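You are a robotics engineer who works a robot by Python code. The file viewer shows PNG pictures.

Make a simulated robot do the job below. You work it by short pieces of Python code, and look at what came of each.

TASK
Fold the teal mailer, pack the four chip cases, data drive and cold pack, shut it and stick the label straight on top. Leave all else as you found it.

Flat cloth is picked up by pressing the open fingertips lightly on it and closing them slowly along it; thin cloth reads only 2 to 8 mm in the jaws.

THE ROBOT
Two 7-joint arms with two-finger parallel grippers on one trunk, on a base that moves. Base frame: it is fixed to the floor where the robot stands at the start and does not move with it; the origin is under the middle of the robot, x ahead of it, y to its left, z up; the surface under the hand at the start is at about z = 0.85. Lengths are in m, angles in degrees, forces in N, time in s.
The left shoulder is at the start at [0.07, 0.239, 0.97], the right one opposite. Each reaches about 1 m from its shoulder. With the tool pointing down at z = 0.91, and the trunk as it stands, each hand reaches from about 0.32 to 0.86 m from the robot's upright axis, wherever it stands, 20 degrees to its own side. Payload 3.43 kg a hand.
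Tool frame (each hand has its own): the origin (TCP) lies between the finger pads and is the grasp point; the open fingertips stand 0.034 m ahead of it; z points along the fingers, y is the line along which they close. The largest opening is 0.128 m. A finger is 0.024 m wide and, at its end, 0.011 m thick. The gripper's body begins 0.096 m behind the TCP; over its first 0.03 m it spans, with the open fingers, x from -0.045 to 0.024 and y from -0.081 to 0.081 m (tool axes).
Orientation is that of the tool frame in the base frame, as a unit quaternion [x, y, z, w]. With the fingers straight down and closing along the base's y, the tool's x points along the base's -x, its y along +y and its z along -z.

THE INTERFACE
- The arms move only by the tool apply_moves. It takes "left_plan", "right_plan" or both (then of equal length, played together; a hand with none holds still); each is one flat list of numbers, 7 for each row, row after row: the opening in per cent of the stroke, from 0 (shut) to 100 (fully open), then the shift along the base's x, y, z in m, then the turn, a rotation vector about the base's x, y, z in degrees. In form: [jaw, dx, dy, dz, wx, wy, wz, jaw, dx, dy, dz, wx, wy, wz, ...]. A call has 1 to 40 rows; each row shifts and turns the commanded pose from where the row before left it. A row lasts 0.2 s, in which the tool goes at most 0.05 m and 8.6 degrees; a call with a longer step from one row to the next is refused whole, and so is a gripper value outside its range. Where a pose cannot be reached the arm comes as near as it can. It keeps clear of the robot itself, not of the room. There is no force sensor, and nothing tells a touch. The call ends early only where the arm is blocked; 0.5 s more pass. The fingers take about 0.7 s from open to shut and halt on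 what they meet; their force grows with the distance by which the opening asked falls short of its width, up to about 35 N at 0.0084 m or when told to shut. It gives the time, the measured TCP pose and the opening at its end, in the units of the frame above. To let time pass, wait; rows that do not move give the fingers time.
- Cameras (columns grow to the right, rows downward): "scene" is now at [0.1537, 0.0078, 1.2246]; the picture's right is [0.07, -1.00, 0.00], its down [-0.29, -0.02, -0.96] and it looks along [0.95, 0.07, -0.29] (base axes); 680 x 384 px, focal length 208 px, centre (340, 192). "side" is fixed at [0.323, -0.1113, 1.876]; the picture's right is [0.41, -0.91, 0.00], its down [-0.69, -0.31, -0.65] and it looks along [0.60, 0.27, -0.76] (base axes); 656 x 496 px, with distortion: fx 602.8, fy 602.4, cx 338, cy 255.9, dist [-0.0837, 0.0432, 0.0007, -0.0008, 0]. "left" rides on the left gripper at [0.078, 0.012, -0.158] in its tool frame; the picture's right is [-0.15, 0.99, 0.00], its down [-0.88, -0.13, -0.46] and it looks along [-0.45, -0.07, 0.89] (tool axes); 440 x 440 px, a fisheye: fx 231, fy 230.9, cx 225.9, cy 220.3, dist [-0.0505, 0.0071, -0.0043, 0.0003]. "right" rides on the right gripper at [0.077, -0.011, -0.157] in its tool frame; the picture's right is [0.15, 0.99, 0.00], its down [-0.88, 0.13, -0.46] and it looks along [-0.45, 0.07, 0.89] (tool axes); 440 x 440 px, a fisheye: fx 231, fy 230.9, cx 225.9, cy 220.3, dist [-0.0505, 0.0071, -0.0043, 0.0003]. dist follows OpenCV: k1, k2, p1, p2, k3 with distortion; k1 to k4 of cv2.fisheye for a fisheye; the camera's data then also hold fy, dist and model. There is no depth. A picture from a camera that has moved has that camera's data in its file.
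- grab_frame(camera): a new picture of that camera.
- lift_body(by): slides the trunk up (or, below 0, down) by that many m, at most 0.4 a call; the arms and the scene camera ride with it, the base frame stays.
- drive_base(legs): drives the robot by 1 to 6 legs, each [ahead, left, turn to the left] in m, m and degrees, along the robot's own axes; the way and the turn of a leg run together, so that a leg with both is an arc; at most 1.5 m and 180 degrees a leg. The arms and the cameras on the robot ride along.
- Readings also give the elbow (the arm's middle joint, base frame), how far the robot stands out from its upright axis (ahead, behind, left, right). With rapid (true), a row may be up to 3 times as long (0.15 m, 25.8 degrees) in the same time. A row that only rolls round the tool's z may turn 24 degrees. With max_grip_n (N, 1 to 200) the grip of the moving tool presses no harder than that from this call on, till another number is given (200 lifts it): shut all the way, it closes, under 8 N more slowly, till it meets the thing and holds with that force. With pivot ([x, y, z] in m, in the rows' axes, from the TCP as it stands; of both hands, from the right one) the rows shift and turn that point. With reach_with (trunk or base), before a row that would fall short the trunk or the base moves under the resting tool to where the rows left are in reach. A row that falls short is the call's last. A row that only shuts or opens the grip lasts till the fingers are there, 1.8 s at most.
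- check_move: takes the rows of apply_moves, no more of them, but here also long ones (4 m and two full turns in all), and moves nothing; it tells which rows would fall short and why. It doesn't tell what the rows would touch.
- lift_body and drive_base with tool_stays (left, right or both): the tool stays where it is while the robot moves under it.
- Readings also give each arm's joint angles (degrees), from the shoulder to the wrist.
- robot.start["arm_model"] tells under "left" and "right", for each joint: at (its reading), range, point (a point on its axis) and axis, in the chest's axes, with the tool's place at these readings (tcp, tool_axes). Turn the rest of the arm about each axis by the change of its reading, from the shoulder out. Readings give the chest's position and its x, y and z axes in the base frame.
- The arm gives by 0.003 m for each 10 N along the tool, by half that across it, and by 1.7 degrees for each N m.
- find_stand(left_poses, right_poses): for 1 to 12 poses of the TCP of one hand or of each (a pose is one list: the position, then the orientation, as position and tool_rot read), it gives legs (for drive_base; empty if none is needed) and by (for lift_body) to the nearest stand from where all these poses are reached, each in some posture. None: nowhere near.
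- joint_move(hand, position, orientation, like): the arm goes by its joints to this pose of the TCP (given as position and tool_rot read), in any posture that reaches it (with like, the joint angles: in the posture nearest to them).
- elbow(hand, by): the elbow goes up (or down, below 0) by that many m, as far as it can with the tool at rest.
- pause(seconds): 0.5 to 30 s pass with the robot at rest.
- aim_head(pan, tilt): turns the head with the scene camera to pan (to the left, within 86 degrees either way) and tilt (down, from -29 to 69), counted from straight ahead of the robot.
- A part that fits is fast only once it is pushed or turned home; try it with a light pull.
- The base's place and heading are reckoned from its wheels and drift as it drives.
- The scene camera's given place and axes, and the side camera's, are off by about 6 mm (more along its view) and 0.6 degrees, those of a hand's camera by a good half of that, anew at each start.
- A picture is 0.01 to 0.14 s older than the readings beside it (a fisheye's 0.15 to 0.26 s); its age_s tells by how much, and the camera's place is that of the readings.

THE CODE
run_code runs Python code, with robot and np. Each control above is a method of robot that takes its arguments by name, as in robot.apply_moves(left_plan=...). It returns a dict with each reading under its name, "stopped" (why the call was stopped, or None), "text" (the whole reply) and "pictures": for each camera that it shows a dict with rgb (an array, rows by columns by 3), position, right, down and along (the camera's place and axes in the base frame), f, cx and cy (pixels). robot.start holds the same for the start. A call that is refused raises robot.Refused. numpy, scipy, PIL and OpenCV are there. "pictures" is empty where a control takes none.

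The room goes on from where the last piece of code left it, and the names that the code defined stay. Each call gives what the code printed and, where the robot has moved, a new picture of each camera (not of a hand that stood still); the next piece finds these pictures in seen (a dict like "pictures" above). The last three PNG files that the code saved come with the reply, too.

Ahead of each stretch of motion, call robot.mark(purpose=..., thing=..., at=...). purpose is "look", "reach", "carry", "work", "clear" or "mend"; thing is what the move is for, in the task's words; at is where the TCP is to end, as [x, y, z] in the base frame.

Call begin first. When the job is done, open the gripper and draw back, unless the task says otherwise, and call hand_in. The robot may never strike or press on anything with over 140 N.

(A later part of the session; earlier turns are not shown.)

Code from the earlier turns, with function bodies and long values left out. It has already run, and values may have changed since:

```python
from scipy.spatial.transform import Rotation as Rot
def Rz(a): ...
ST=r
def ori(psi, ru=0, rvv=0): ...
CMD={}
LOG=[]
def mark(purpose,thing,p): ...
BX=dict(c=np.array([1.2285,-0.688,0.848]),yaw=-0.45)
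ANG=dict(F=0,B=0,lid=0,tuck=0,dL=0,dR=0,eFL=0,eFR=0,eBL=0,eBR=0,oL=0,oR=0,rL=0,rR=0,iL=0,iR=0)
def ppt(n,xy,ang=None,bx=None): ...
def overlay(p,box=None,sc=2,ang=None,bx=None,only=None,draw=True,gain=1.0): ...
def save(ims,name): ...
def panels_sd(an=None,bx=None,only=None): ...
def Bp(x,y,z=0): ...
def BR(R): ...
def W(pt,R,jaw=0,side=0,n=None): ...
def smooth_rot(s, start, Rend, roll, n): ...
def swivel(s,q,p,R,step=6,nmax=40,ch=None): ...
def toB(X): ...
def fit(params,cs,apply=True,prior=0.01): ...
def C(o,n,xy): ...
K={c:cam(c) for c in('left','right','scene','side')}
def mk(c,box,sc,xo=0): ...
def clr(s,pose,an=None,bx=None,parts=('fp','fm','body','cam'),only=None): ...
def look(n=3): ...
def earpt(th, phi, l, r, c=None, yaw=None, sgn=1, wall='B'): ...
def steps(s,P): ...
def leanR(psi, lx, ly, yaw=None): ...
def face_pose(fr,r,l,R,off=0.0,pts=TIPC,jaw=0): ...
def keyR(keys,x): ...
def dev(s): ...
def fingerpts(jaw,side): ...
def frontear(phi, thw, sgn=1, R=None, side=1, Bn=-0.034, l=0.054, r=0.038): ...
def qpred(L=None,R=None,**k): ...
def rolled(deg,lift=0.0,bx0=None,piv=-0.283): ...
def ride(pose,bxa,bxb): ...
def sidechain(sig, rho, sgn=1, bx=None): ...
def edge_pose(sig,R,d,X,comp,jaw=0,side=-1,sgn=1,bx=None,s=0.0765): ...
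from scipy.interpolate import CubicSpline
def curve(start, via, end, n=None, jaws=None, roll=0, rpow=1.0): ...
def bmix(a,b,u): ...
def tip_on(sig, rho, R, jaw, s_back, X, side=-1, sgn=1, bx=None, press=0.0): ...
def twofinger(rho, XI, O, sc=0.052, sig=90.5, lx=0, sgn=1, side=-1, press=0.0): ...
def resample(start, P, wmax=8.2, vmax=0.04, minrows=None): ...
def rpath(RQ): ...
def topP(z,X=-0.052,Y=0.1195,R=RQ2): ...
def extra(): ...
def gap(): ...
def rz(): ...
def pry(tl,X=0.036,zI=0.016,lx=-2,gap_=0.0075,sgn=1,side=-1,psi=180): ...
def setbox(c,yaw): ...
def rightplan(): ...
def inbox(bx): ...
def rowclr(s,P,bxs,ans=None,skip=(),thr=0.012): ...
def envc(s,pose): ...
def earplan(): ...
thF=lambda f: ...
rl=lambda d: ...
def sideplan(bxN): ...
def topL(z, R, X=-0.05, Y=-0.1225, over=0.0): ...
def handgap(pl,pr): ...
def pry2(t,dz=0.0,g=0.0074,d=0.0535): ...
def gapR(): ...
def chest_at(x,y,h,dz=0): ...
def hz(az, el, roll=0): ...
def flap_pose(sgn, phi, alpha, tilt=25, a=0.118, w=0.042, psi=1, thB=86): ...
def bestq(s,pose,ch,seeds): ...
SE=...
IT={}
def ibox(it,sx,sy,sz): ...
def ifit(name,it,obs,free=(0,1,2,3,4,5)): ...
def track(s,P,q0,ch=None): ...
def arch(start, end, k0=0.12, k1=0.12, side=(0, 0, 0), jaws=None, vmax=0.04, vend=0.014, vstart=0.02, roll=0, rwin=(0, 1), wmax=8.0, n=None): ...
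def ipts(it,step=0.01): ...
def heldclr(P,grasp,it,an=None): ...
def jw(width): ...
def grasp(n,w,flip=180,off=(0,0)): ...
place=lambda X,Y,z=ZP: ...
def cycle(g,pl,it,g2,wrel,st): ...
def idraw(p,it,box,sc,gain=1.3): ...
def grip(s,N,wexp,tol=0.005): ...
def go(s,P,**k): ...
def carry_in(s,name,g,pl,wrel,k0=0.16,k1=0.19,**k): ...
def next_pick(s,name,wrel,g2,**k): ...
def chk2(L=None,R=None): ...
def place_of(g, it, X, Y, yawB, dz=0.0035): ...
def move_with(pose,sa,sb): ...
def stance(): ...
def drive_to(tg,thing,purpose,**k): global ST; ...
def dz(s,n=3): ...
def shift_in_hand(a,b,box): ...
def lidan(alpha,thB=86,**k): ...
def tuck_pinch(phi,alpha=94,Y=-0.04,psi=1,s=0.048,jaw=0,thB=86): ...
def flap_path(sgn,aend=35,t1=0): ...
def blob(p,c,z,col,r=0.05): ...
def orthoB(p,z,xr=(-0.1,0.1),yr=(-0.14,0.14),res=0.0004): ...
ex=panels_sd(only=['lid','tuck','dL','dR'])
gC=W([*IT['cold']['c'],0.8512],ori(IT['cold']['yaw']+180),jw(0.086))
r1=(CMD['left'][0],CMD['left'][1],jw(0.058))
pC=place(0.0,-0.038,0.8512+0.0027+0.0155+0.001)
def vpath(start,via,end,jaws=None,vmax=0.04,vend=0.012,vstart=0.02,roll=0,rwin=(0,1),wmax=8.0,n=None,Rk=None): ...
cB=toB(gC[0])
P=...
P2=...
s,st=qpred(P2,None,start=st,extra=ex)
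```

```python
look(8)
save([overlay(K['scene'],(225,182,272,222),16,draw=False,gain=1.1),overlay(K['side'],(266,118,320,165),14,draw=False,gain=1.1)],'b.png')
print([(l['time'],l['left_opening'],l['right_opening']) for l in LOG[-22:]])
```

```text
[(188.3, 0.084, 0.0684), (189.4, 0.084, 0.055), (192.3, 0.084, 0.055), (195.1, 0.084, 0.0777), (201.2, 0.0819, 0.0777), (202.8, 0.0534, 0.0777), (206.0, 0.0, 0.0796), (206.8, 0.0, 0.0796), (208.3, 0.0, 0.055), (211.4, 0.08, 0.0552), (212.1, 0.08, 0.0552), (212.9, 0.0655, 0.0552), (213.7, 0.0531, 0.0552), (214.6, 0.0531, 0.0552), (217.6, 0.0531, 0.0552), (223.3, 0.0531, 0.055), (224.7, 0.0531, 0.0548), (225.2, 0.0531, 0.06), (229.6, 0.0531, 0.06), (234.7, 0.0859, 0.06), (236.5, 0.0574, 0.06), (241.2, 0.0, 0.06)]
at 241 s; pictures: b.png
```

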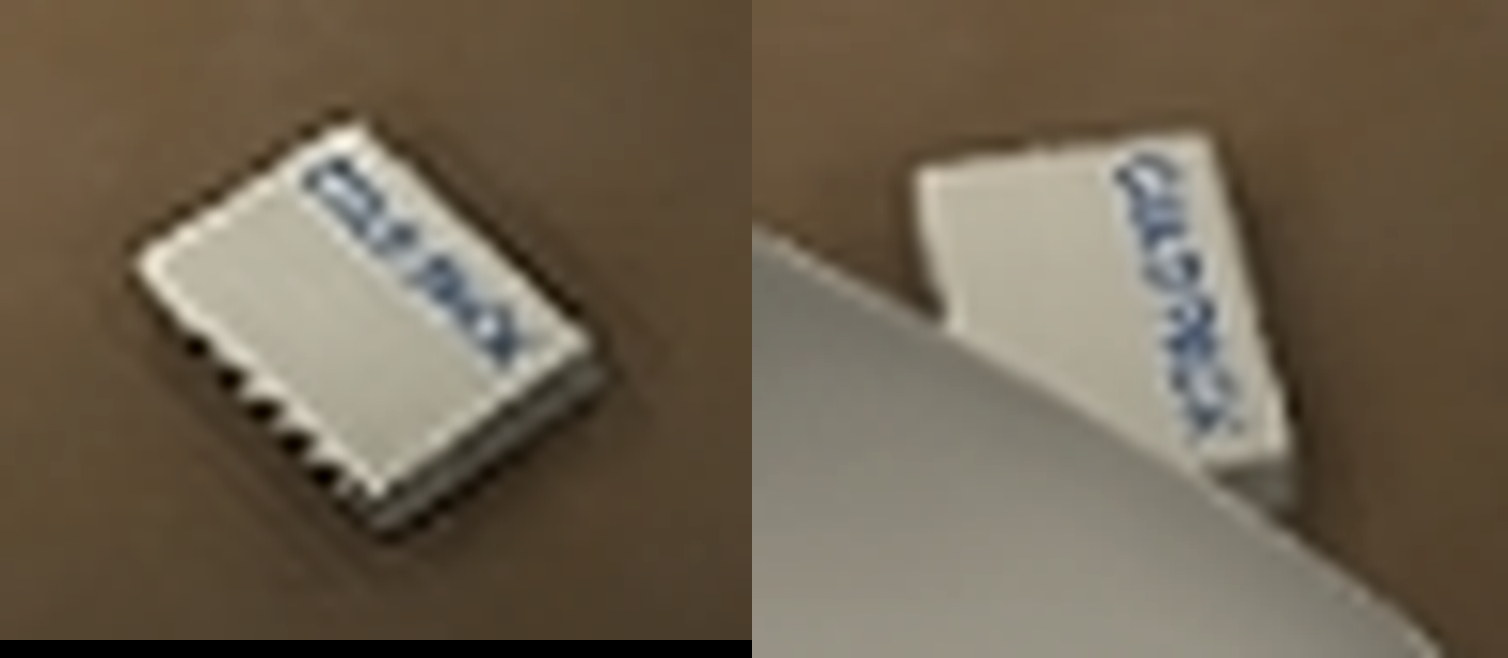

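```python
s_=mk('scene',(225,182),16); d_=mk('side',(266,118),14,752)
ifit('cold',dict(IT['cold'],c=np.array([1.49,-0.34]),yaw=3.,d=np.array([0.099,0.058,0.0136])),[(s_(350,115),1),(s_(130,258),1),(s_(380,503),1),(s_(597,342),1),(s_(384,540),0),(d_(1210,130),1),(d_(912,168),1),(d_(1294,452),1),(d_(1298,508),0)],free=(0,1,2))
IT['cold']['d'][2]=0.017
gC=W([IT['cold']['c'][0]-0.003,IT['cold']['c'][1]-0.001,0.8495],ori(IT['cold']['yaw']+180),jw(0.078))
cB=toB(gC[0]); print(cB)
P=vpath(CMD['left'],[Bp(0,-0.03,0.065),Bp(-0.002,0.02,0.105),Bp(0.0,0.12,0.125),Bp(0.025,0.22,0.115),Bp(cB[0]-0.008,cB[1]-0.012,0.06)],gC,jaws=([0,0.25,0.6,1],[0,0,gC[2],gC[2]]),rwin=(0.45,0.9),vstart=0.025)
s,st=qpred(P,None,extra=ex); print(len(P),steps('left',P),s,rowclr('left',P,BX,skip=('base','lid','tuck','dL'),thr=0.015))
for r_ in swivel('left',st['left'][1],gC[0],gC[1])[::2]: print(r_[0].round(),r_[1].round(3),r_[2],round(r_[3],3))
```

```text
cold c [ 1.4749 -0.3362] yaw 3.5 d [0.099  0.058  0.0136] res [ 0.3 -0.   0.2 -0.1 -0.7 -0.4 -0.2 -0.2  0.4 -0.6 -0.3  0.1 -0.3  0.2
  0.1  0.3  0.   0.4]
[0.0565 0.2849 0.033 ]
13 (np.float64(0.039), np.float64(7.5)) rows 13 close: {'larm:sign': (0.05, 12), 'lbody:lid': (0.047, 7), 'lbody:tuck': (0.048, 7), 'lbody:dL': (0.027, 9), 'larm:tuck': (0.054, 0)}  left q [ 83.  48. -104.  95. -96.  72. -86.] elbow [ 1.444 -0.018 1.229] ikerr 0.0  []
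[  40.   32.  -29.   95. -133.  114. -104.] [ 1.352 -0.043  1.004] sign -0.053
[  43.   36.  -36.   95. -127.  109. -100.] [ 1.369 -0.029  1.026] sign -0.056
[  46.   39.  -44.   95. -122.  105.  -97.] [ 1.384 -0.018  1.051] sign -0.06
[  51.   42.  -52.   95. -118.  100.  -94.] [ 1.398 -0.01   1.076] sign -0.064
[  56.   45.  -60.   95. -113.   95.  -92.] [ 1.41  -0.005  1.102] sign -0.067
[  61.   47.  -69.   95. -110.   90.  -90.] [ 1.42  -0.003  1.128] sign -0.054
[  66.   48.  -78.   95. -106.   86.  -89.] [ 1.428 -0.004  1.153] sign -0.028
[  72.   48.  -86.   95. -103.   81.  -87.] [ 1.435 -0.006  1.178] sign -0.002
[ 78.  48. -95.  95. -99.  76. -86.] [ 1.44  -0.011  1.204] sign 0.024
[  83.   48. -104.   95.  -96.   72.  -86.] [ 1.444 -0.018  1.229] sign 0.05
[  89.   46. -113.   95.  -93.   67.  -85.] [ 1.445 -0.028  1.254] sign 0.076
[  94.   44. -121.   95.  -89.   62.  -85.] [ 1.446 -0.04   1.279] sign 0.096
[  99.   42. -129.   95.  -85.   56.  -86.] [ 1.444 -0.055  1.304] sign 0.109
[ 103.   39. -137.   95.  -80.   51.  -86.] [ 1.44  -0.073  1.328] sign 0.118
[ 107.   35. -145.   95.  -75.   45.  -88.] [ 1.433 -0.094  1.351] sign 0.124
at 241 s; pictures: none, as the robot has not moved
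```

```python
mark('mend','cold pack',gC[0]); ok=go('left',P,max_grip_n=200)
look(3); ref0=K['left']['rgb'].copy(); save([idraw(K['left'],IT['cold'],(110,100,340,300),3.6)],'a.png')
```

```text
t 244.3
  left p [ 1.4732 -0.3347  0.8843] dev [1.3 2.5 0.8] cam [ 2.3  1.9 -0.7] deg [ 0.   0.  -0.3] open 0.0787 q [  85   48 -106   96  -96   71  -85] el [ 1.45 -0.01  1.23]
  right p [ 1.1542 -0.7878  1.128 ] dev [0.5 1.1 3.8] cam [0.3 1.6 2.5] deg [ 0.2 -0.2 -0.3] open 0.06 q [ 96  38 -85  82 -79  94 -67] el [ 0.8  -0.8   1.31]
at 244 s; pictures: scene, left, side, a.png
```

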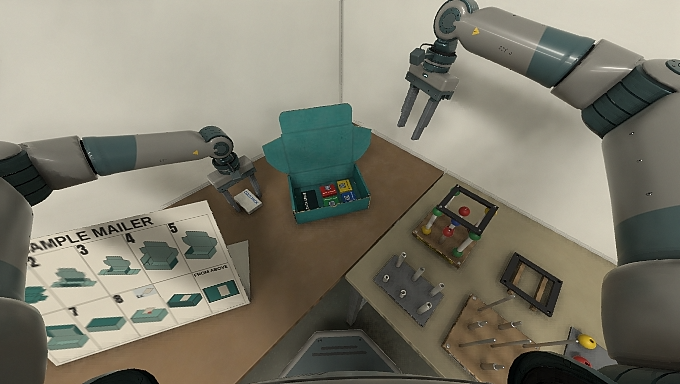

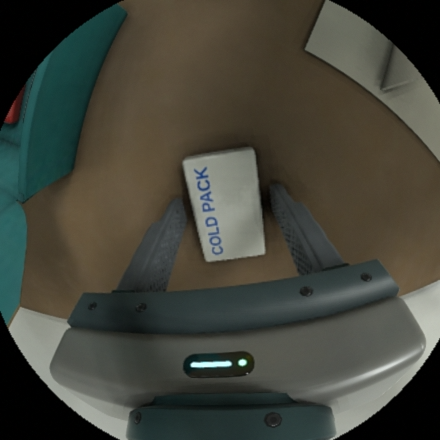

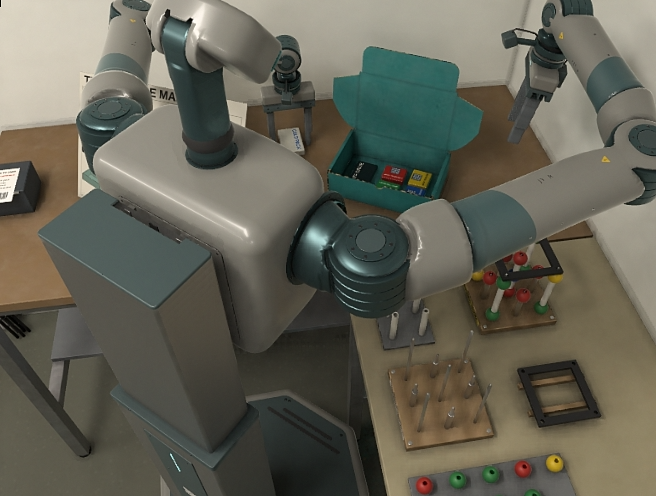

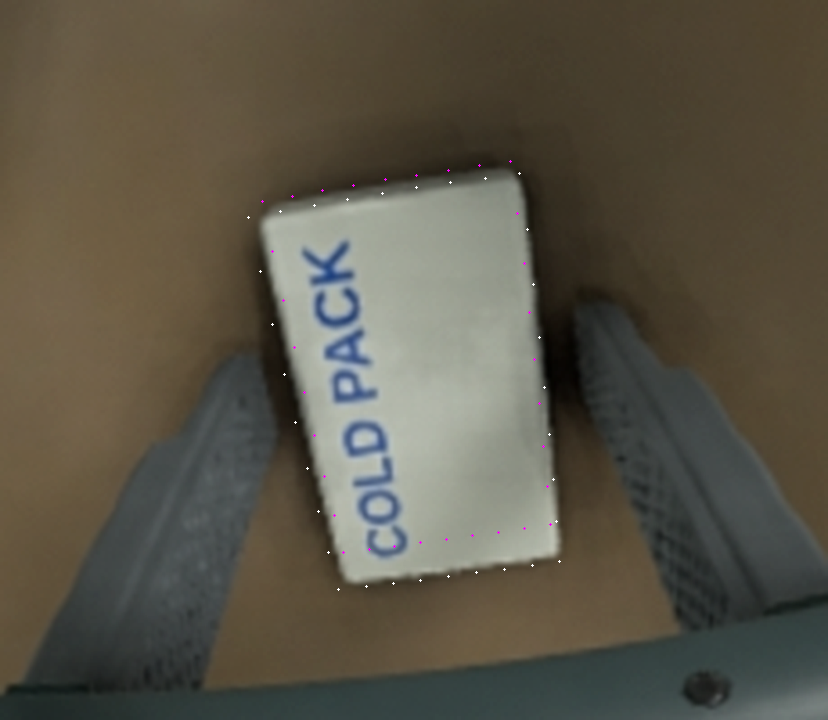

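```python
c=(gC[0],gC[1],0); go('left',[c,c],quiet=True); print(ST['time'],ST['left_opening'])
look(3); ref=K['left']['rgb'].copy()
mark('carry','cold pack',pC[0]); ok=go('left',[(gC[0]+[0,0,0.007],gC[1],0),(gC[0]+[0,0,0.02],gC[1],0)])
look(3); print(shift_in_hand(ref,K['left']['rgb'],(192,162,225,256)))
```

```text
245.2 0.057
t 246.7
  left p [ 1.4721 -0.335   0.9035] dev [ 0.2  2.2 -0. ] cam [ 1.1  0.2 -0.7] deg [ 0.   0.  -0.3] open 0.057 q [  87   48 -105   97  -94   73  -85] el [ 1.44 -0.01  1.24]
  right p [ 1.1547 -0.7878  1.128 ] dev [1.1 1.  3.8] cam [1.4 0.7 1.9] deg [ 0.2 -0.2 -0.3] open 0.06 q [ 96  38 -85  82 -79  94 -67] el [ 0.8  -0.8   1.31]
(0.997, array([[ 1.001, -0.001,  0.007],
       [-0.004,  1.001,  0.029]], dtype=float32))
at 247 s; pictures: scene, left, side
```

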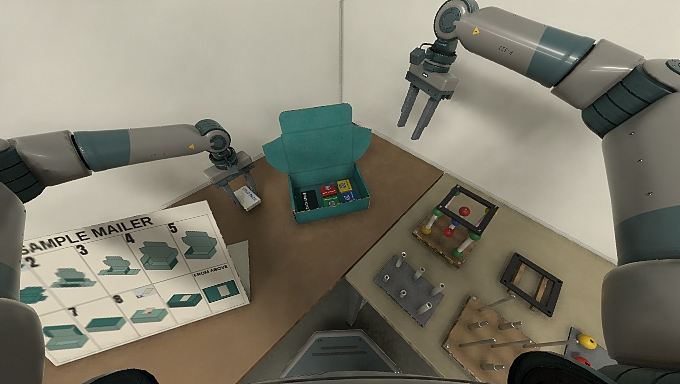

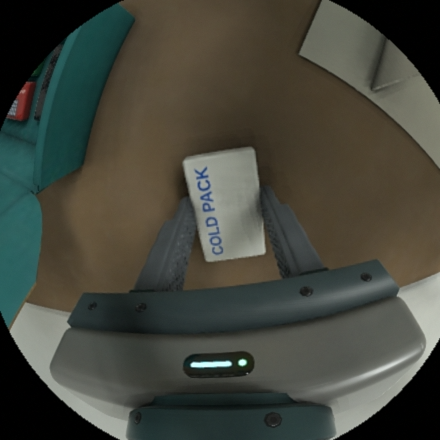

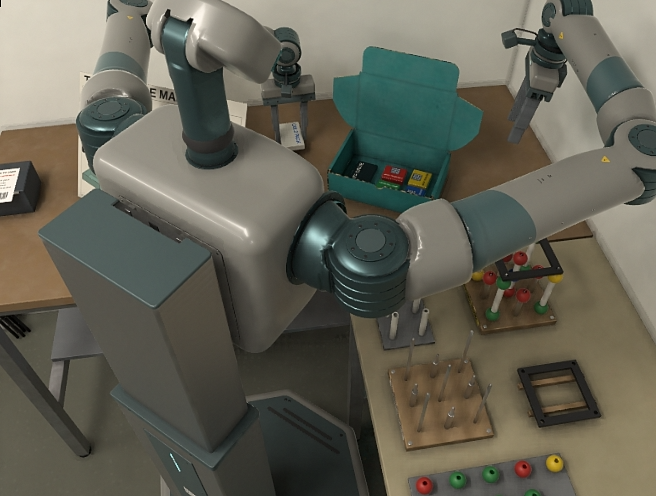

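```python
pC=place(0.0,-0.038,0.8685)
P2=vpath(CMD['left'],[Bp(cB[0]-0.012,cB[1]-0.01,0.06),Bp(0.012,0.225,0.108),Bp(-0.004,0.12,0.12),Bp(0,0.01,0.10),Bp(0,-0.033,0.055)],pC,rwin=(0.08,0.55),vmax=0.034,vstart=0.016,vend=0.01,wmax=6)
s,st=qpred(P2,None,extra=ex); print(len(P2),s,heldclr(P2,gC,IT['cold']))
ok=go('left',P2)
look(3); print(shift_in_hand(ref,K['left']['rgb'],(192,162,225,256)))
save([overlay(K['left'],(40,60,400,330),3,gain=1.5,draw=False)],'a.png')
```

```text
15 rows 15 close: {'lbody:lid': (0.045, 14), 'lbody:tuck': (0.05, 11), 'lbody:dL': (0.028, 2), 'larm:tuck': (0.051, 14)}  left q [ 85.  10. -103.  81. -93.  76. -96.] elbow [ 1.364 -0.279 1.224] ikerr 0.0  {'B': (0.028, 14), 'dL': (0.028, 4)}
t 250.2
  left p [ 1.265  -0.5928  0.9024] dev [ 0.4 -1.7 -0.1] cam [ 0.8 -1.3 -0.4] deg [-0.1 -0.2  0.1] open 0.057 q [  85   11 -102   82  -94   76  -95] el [ 1.36 -0.27  1.23]
  right p [ 1.1548 -0.7883  1.1283] dev [1.1 0.5 4.1] cam [0.4 0.9 1.9] deg [ 0.3 -0.2 -0.3] open 0.06 q [ 96  38 -85  82 -79  94 -67] el [ 0.8  -0.8   1.31]
(0.973, array([[ 0.998,  0.002, -0.034],
       [ 0.026,  0.993, -0.122]], dtype=float32))
at 250 s; pictures: scene, left, side, a.png
```

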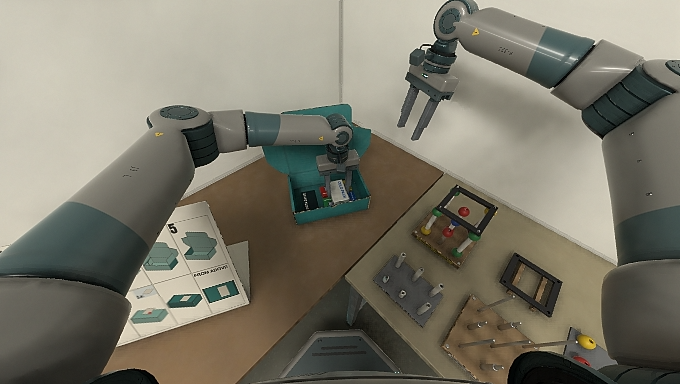

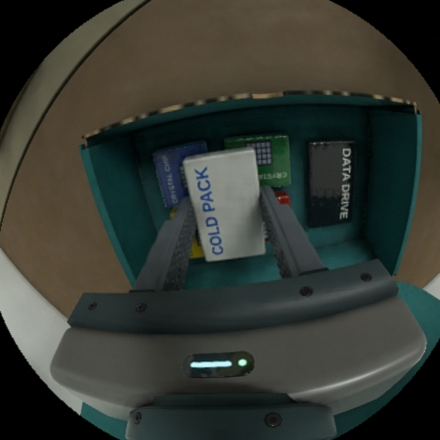

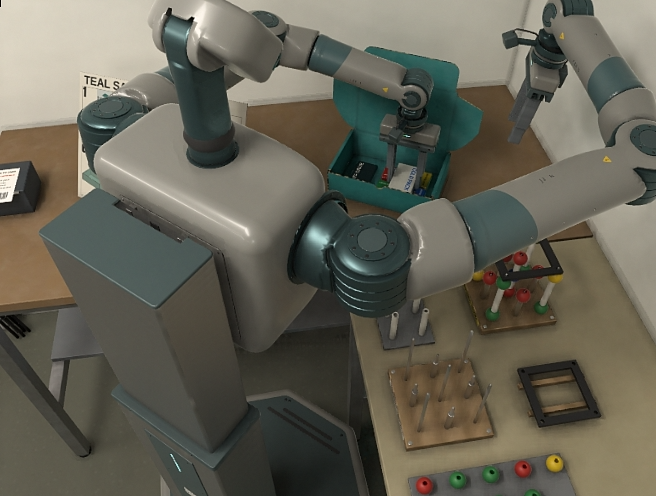

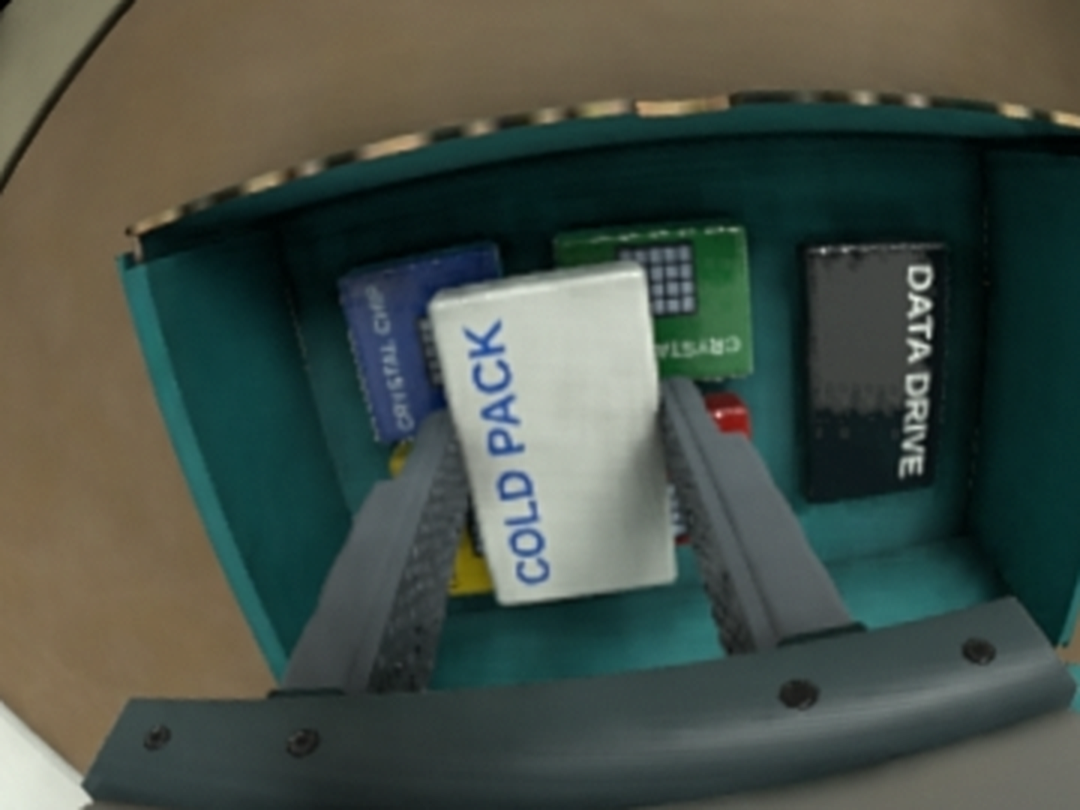

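```python
look(5)
on=['lid','tuck','dL','dR','B','F']
save([overlay(K['side'],(322,36,492,226),4.6,gain=1.3,only=on),overlay(K['right'],(180,0,420,170),4.2,gain=1.4,only=on)],'a.png')
save([overlay(K['scene'],(250,92,385,232),6,gain=1.3,only=on)],'b.png'); print(ANG)
```

```text
{'F': 85, 'B': 86, 'lid': 0, 'tuck': 0, 'dL': 0, 'dR': 0, 'eFL': 90, 'eFR': 90, 'eBL': 90, 'eBR': 90, 'oL': 89, 'oR': 88, 'rL': 88, 'rR': 88, 'iL': 94, 'iR': 94}
at 250 s; pictures: a.png, b.png
```

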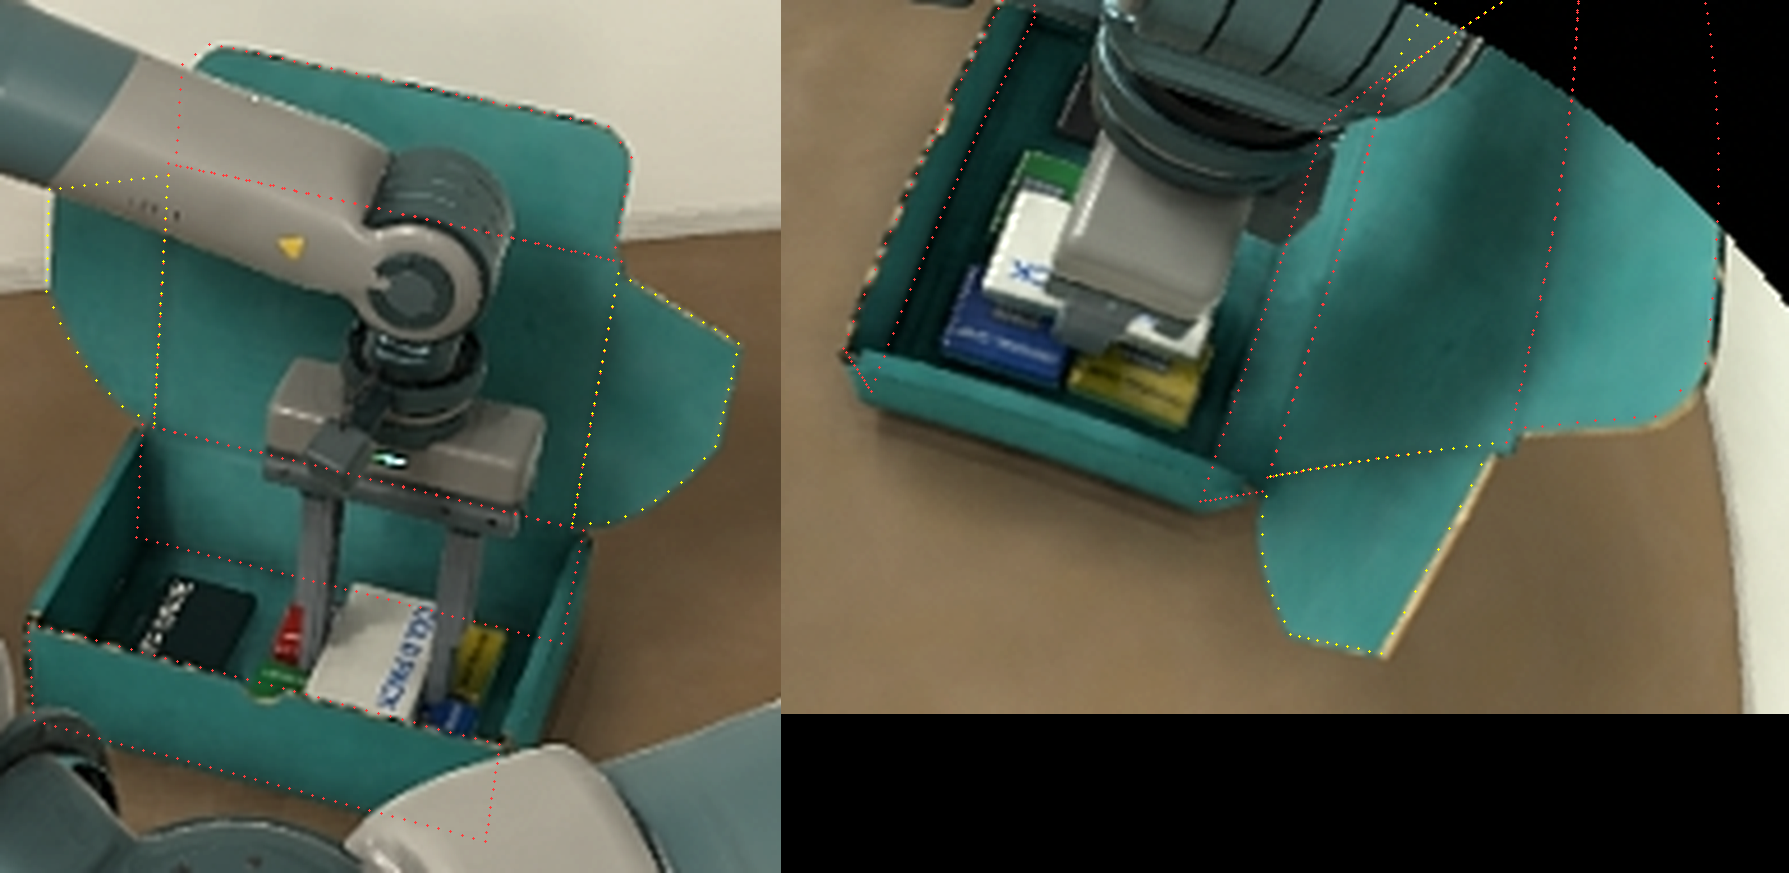

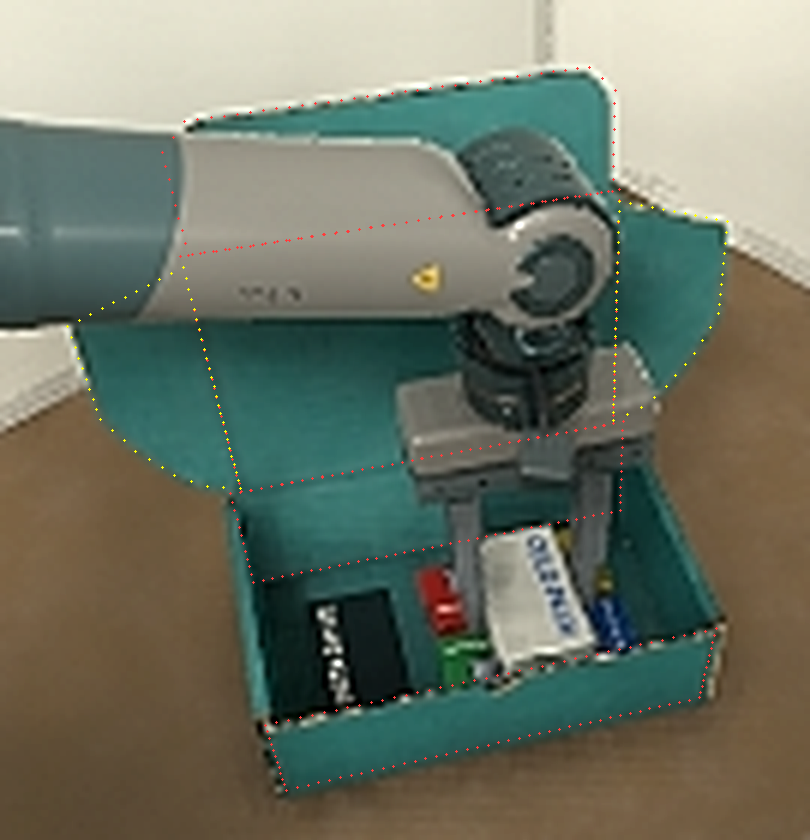

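```python
YT=0.03; JT=30
r1=(CMD['left'][0],CMD['left'][1],jw(0.066))
tp0=tuck_pinch(0,94,YT,-1,jaw=JT); top=toB(ppt('tuck',(0.3855,YT))); print(top)
T1=vpath(r1,[Bp(0,-0.036,0.06),Bp(0.005,-0.015,0.17),Bp(0.025,0.012,0.28),Bp(0.062,YT-0.003,0.328),Bp(top[0]-0.006,YT,0.324),Bp(top[0]-0.001,YT,0.30)],tp0,jaws=([0,0.12,0.5,1],[r1[2],r1[2],JT,JT]),rwin=(0.2,0.88),vstart=0.025,vend=0.014)
s,st=qpred(T1,None,extra=ex); print(len(T1),steps('left',T1),s)
for p in T1[-7:]: print(toB(p[0]+p[1][:,2]*0.034).round(3),{k:round(float(v),3) for k,v in clr('left',p,only=['tuck']).items()},end=' ')
fT=np.linspace(0,84,12)[1:]
T2=[tuck_pinch(f,94+2*f/84,YT,-1) for f in fT]
s,st2=qpred(T2,None,start=st,extra=panels_sd(only=['F','oL','dL','dR'])); print('\n',s)
print(chk2([r1]+T1+T2,None))
```

```text
[0.1018 0.03   0.3043]
16 (np.float64(0.039), np.float64(7.8)) rows 16 close: {'lfp:tuck': (0.018, 15), 'lfm:tuck': (0.017, 14), 'lbody:lid': (0.047, 0), 'lbody:tuck': (0.042, 5), 'larm:tuck': (0.054, 0)}  left q [104. 14. -98. 62. -72. 94. -29.] elbow [ 1.369 -0.254 1.369] ikerr 0.0 
[0.023 0.01  0.274] {'tuck': 0.039} [0.03  0.016 0.295] {'tuck': 0.036} [0.042 0.022 0.314] {'tuck': 0.027} [0.065 0.027 0.329] {'tuck': 0.022} [0.098 0.03  0.32 ] {'tuck': 0.02} [0.101 0.03  0.289] {'tuck': 0.017} [0.099 0.03  0.271] {'tuck': 0.018} 
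 rows 11 close: {}  left q [ 106.  7. -129. 122. -153. 107.  48.] elbow [ 1.343 -0.292 1.366] ikerr 0.0001 
every row is in reach
at 250 s; pictures: scene, side
```

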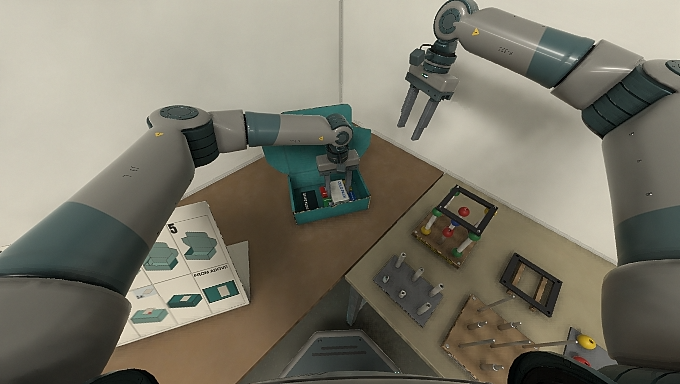

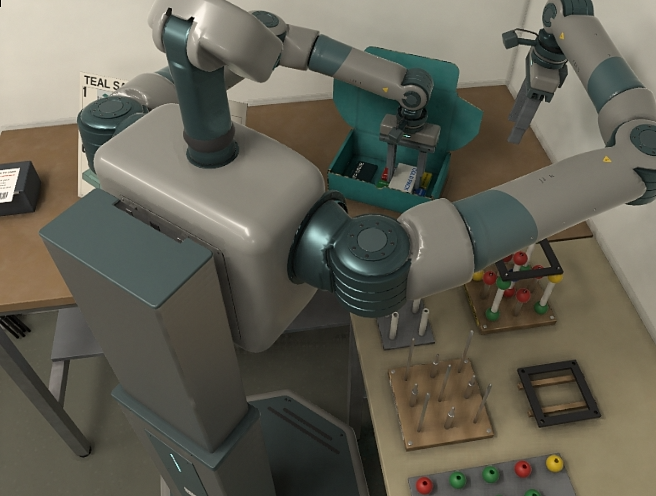

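```python
mark('reach','teal mailer',tp0[0]); ok=go('left',[r1]+T1)
look(3); save([overlay(K['left'],sc=2,gain=1.3,only=on),overlay(K['right'],(180,0,420,170),4.2,gain=1.4,only=on)],'a.png')
```

```text
t 255.0
  left p [ 1.3893 -0.5805  1.1562] dev [2.6 1.2 0.4] cam [ 4.   1.3 -0.4] deg [ 0.3 -0.1 -0.3] open 0.0389 q [105  14 -98  63 -72  94 -29] el [ 1.37 -0.25  1.37]
  right p [ 1.1549 -0.7887  1.1279] dev [1.3 0.2 3.7] cam [0.6 0.6 1.4] deg [ 0.3 -0.2 -0.3] open 0.06 q [ 96  38 -85  82 -79  94 -67] el [ 0.8  -0.8   1.31]
at 255 s; pictures: scene, left, side, a.png
```

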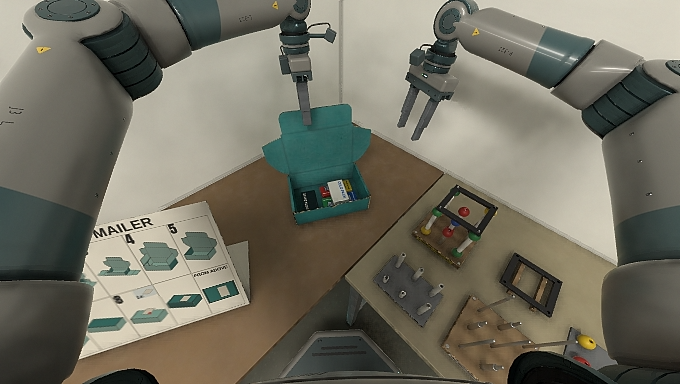

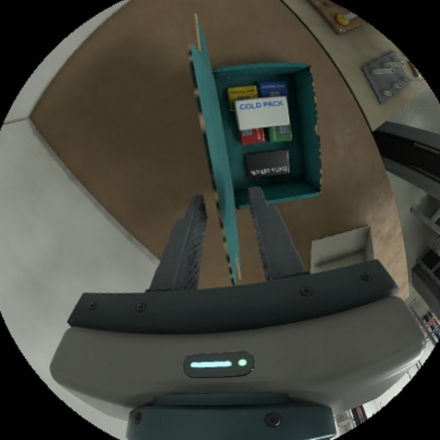

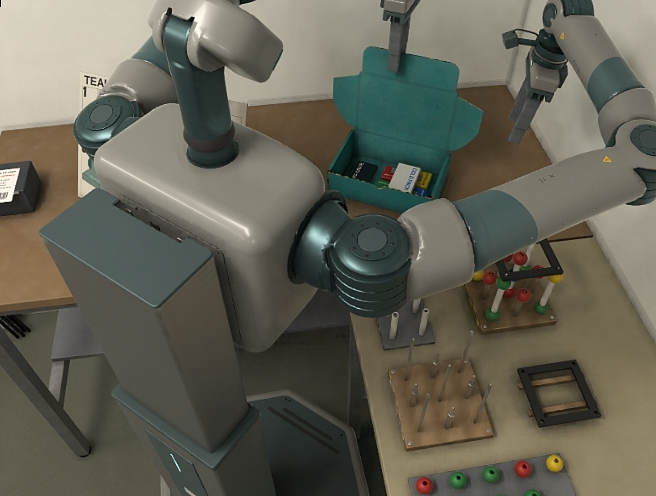

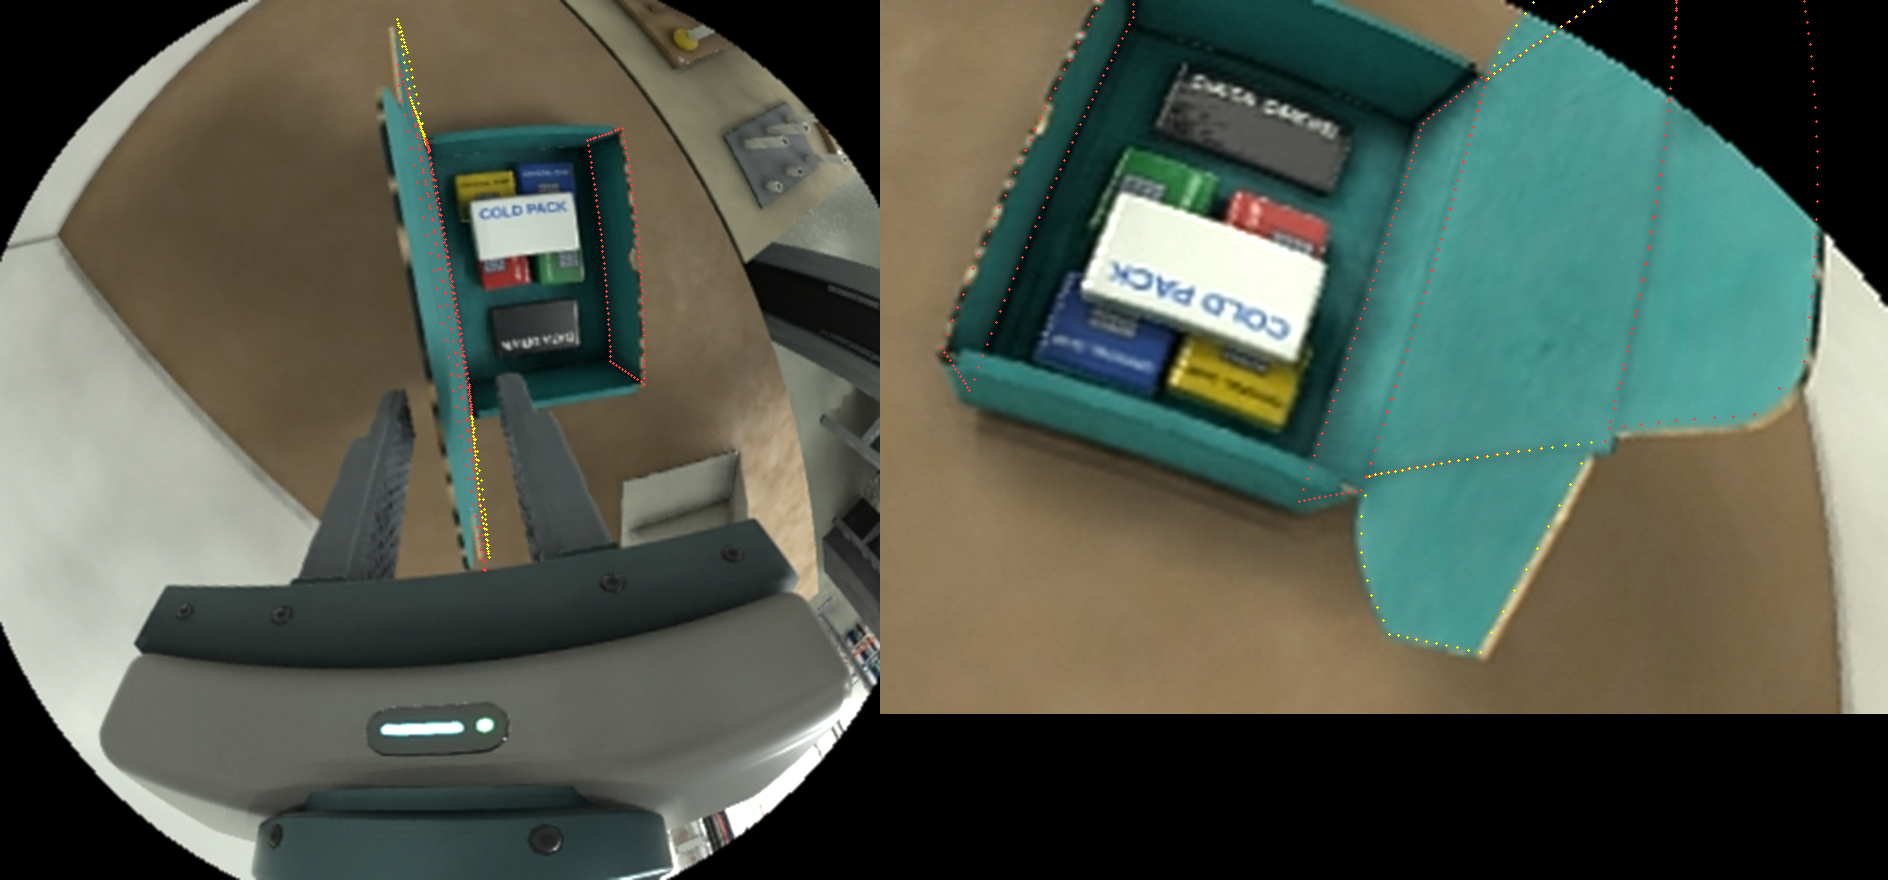

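```python
c=(tp0[0],tp0[1],0)
mark('work','teal mailer',T2[-1][0]); ok=go('left',[c]+T2)
an=lidan(96,tuck=84); look(3)
save([overlay(K['side'],(322,36,492,226),4.6,gain=1.3,only=on,ang=an),overlay(K['right'],(180,0,420,170),4.2,gain=1.4,only=on,ang=an)],'a.png')
```

```text
t 258.2
  left p [ 1.3284 -0.5487  1.0998] dev [ 0.8 -0.2 -0.2] cam [-1.3  1.2 -0.3] deg [ 0.1  0.2 -0.1] open 0.0016 q [ 106    7 -129  122 -153  108   48] el [ 1.34 -0.29  1.37]
  right p [ 1.1548 -0.7885  1.128 ] dev [1.1 0.3 3.8] cam [0.4 0.6 1.5] deg [ 0.3 -0.2 -0.3] open 0.06 q [ 96  38 -86  82 -80  94 -67] el [ 0.8  -0.8   1.31]
at 258 s; pictures: scene, left, side, a.png
```

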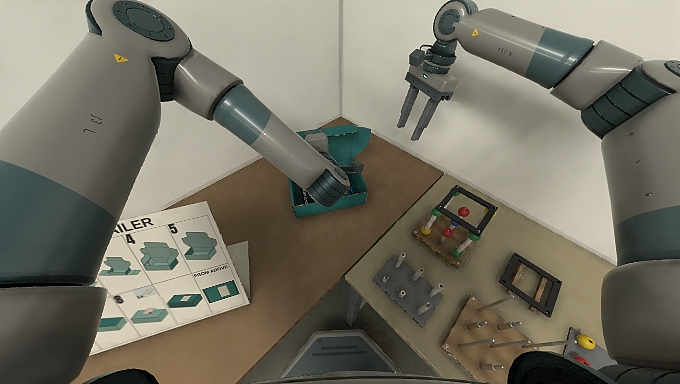

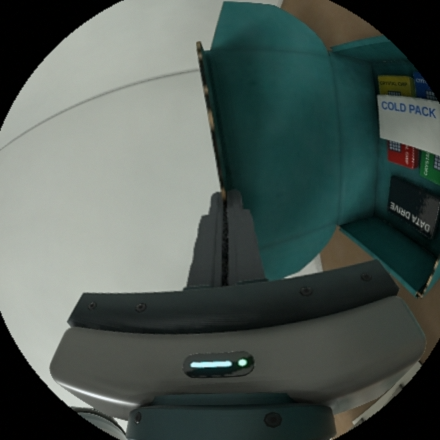

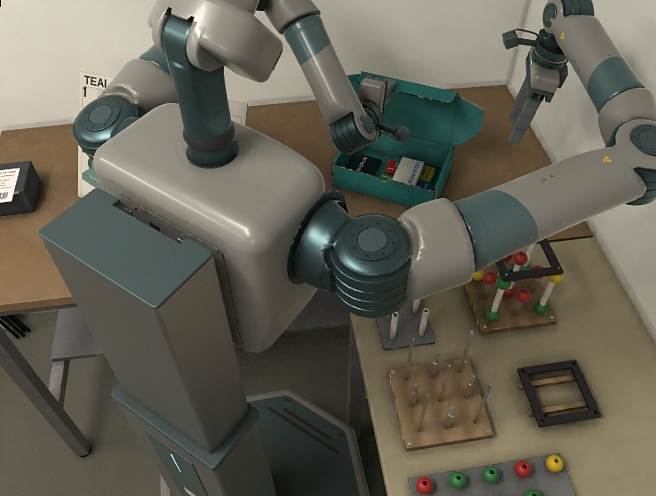

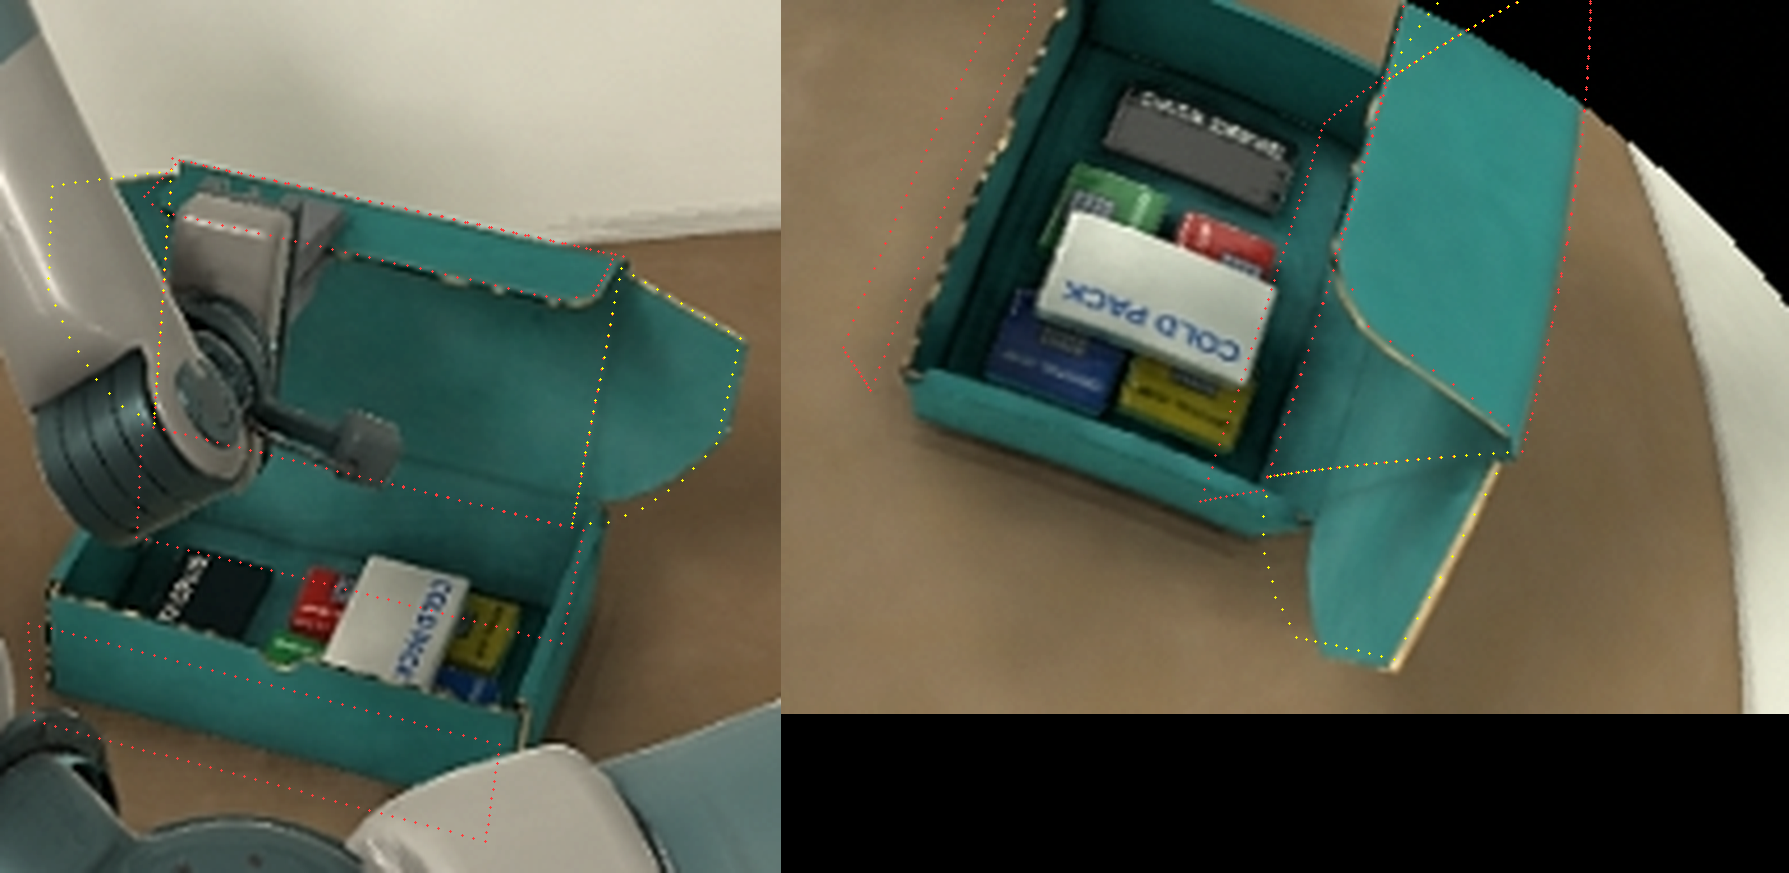

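```python
d_=mk('side',(322,36),4.6); r_=mk('right',(180,0),4.2,781); l_=mk('left',(0,0),1)
ANG.update(lid=8,tuck=74); BX['c']=BX['c']+BR(np.array([0.025,0,0]))
cs=[C(d_(50,594),'F',(-.1555,.124)),C(d_(50,684),'base',(-.0805,.1265)),C(d_(522,712),'F',(-.1555,-.124)),C(d_(747,342),'dR',(.287,-.182)),C(d_(627,264),'lid',(.3165,-.1175)),C(d_(179,163),'lid',(.3165,.1175)),C(d_(603,503),'B',(.1565,-.124)),C(d_(284,657),'F',(-.1555,0)),
C(r_(906,376),'F',(-.1555,-.124)),C(r_(913,412),'base',(-.0805,-.1265)),C(r_(1252,535),'base',(.0805,-.1265)),C(r_(1312,521),'B',(.1565,-.124)),C(r_(1395,670),'dR',(.287,-.182)),C(r_(1322,656),'dR',(.226,-.182)),C(r_(1512,460),'lid',(.3165,-.1175)),C(r_(1336,262),'tuck',(.3855,-.097)),C(r_(1088,40),'base',(-.0805,.12))]
fit(['x','y','yaw','F','B','lid','tuck','dR'],cs)
save([overlay(K['side'],(322,36,492,226),4.6,gain=1.3,only=on),overlay(K['left'],sc=2,gain=1.4,only=on)],'a.png')
```

```text
x 1306.0±1.2, y -574.9±0.7, yaw -29.3±0.3, F 83.6±1.3, B 88.7±1.4, lid 4.6±1.8, tuck 73.3±2.0, dR 2.2±1.1 
 res [ 0.6 -0.3  0.9  0.6 -0.5  0.   0.2 -0.9  0.6 -1.3 -0.3 -0.7 -0.5  0.2
 -0.5 -1.3 -0.4 -0.9  2.7  1.4 -0.7 -0.1  0.3  0.4 -0.5  0.5 -0.3  0.6
  0.9  0.  -0.4 -3.  -1.4 -0. ]
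at 258 s; pictures: a.png
```

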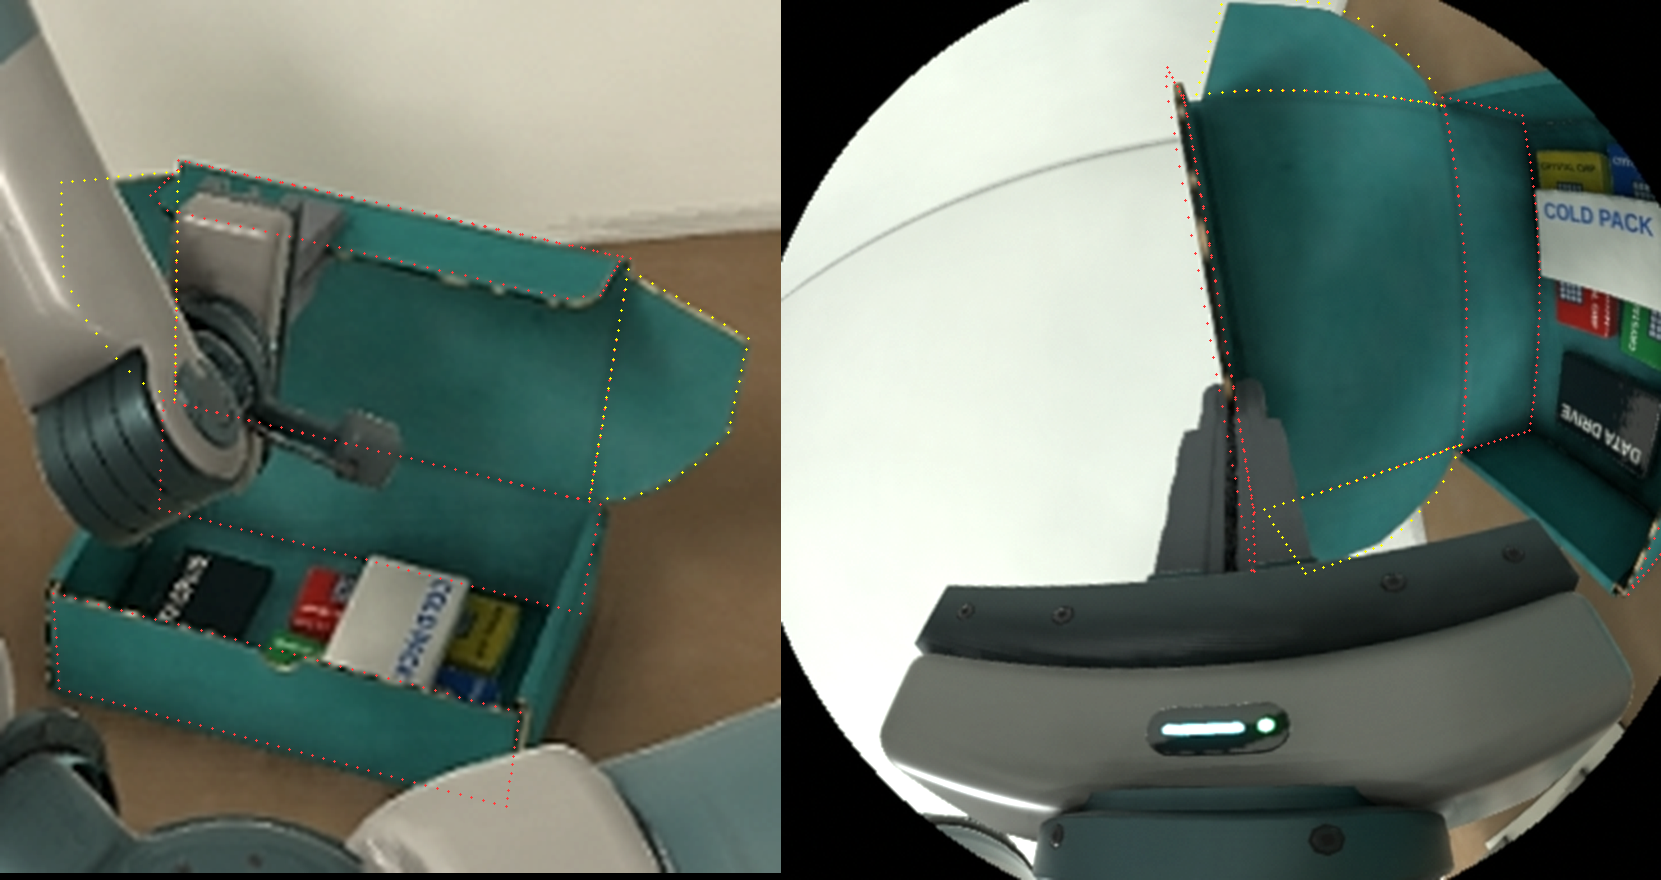

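```python
ANG.update(dR=0)
FA,FW=0.117,0.056
def fpose(sgn,phi,alpha,tilt,jaw=0,da=0,dw=0,thB=87):
    p,R,_=flap_pose(sgn,phi,alpha,tilt,a=FA+da,w=FW+dw,psi=-1,thB=thB); return (p,R,jaw)
def flap_keys(t0=0,t1=-6,aend=36,a0=93):
    K1=[(f,a0-9*(f/96)**2,t0) for f in np.linspace(0,96,9)]
    K2=[(96,a,np.interp(a,[aend,84],[t1,t0])) for a in np.linspace(84,aend,8)[1:]]
    return K1+K2
for t0,t1 in((0,-6),(0,0),(4,-4)):
    for s,sgn in(('left',1),('right',-1)):
        em,mm,cm,Q=track(s,[fpose(sgn,*k) for k in flap_keys(t0,t1)],SE[s][0]); print(t0,t1,s,'err %.3f marg %d clr %.3f'%(em,mm,cm),Q[0].round(),Q[-1].round())
```

```text
0 -6 left err 0.000 marg 13 clr 0.060 [  98.   31. -101.   76.  -79.   87.  -33.] [  95.   21. -125.  131. -147.   93.  140.]
0 -6 right err 0.000 marg 6 clr 0.097 [ 92.  11. -90.  46. -87.  95. -67.] [  77.   36. -101.  125. -158.   75.   95.]
0 0 left err 0.000 marg 12 clr 0.053 [  98.   31. -101.   76.  -79.   87.  -33.] [  94.   18. -128.  131. -152.   99.  144.]
0 0 right err 0.010 marg 0 clr 0.106 [ 92.  11. -90.  46. -87.  95. -67.] [  88.   32. -117.  126. -164.   74.  110.]
4 -4 left err 0.000 marg 13 clr 0.056 [ 98.  33. -99.  78. -78.  85. -34.] [  94.   21. -125.  131. -149.   96.  140.]
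4 -4 right err 0.000 marg 2 clr 0.093 [ 92.  12. -89.  45. -85.  94. -69.] [  77.   36. -102.  126. -161.   76.   97.]
at 258 s; pictures: none, as the robot has not moved
```

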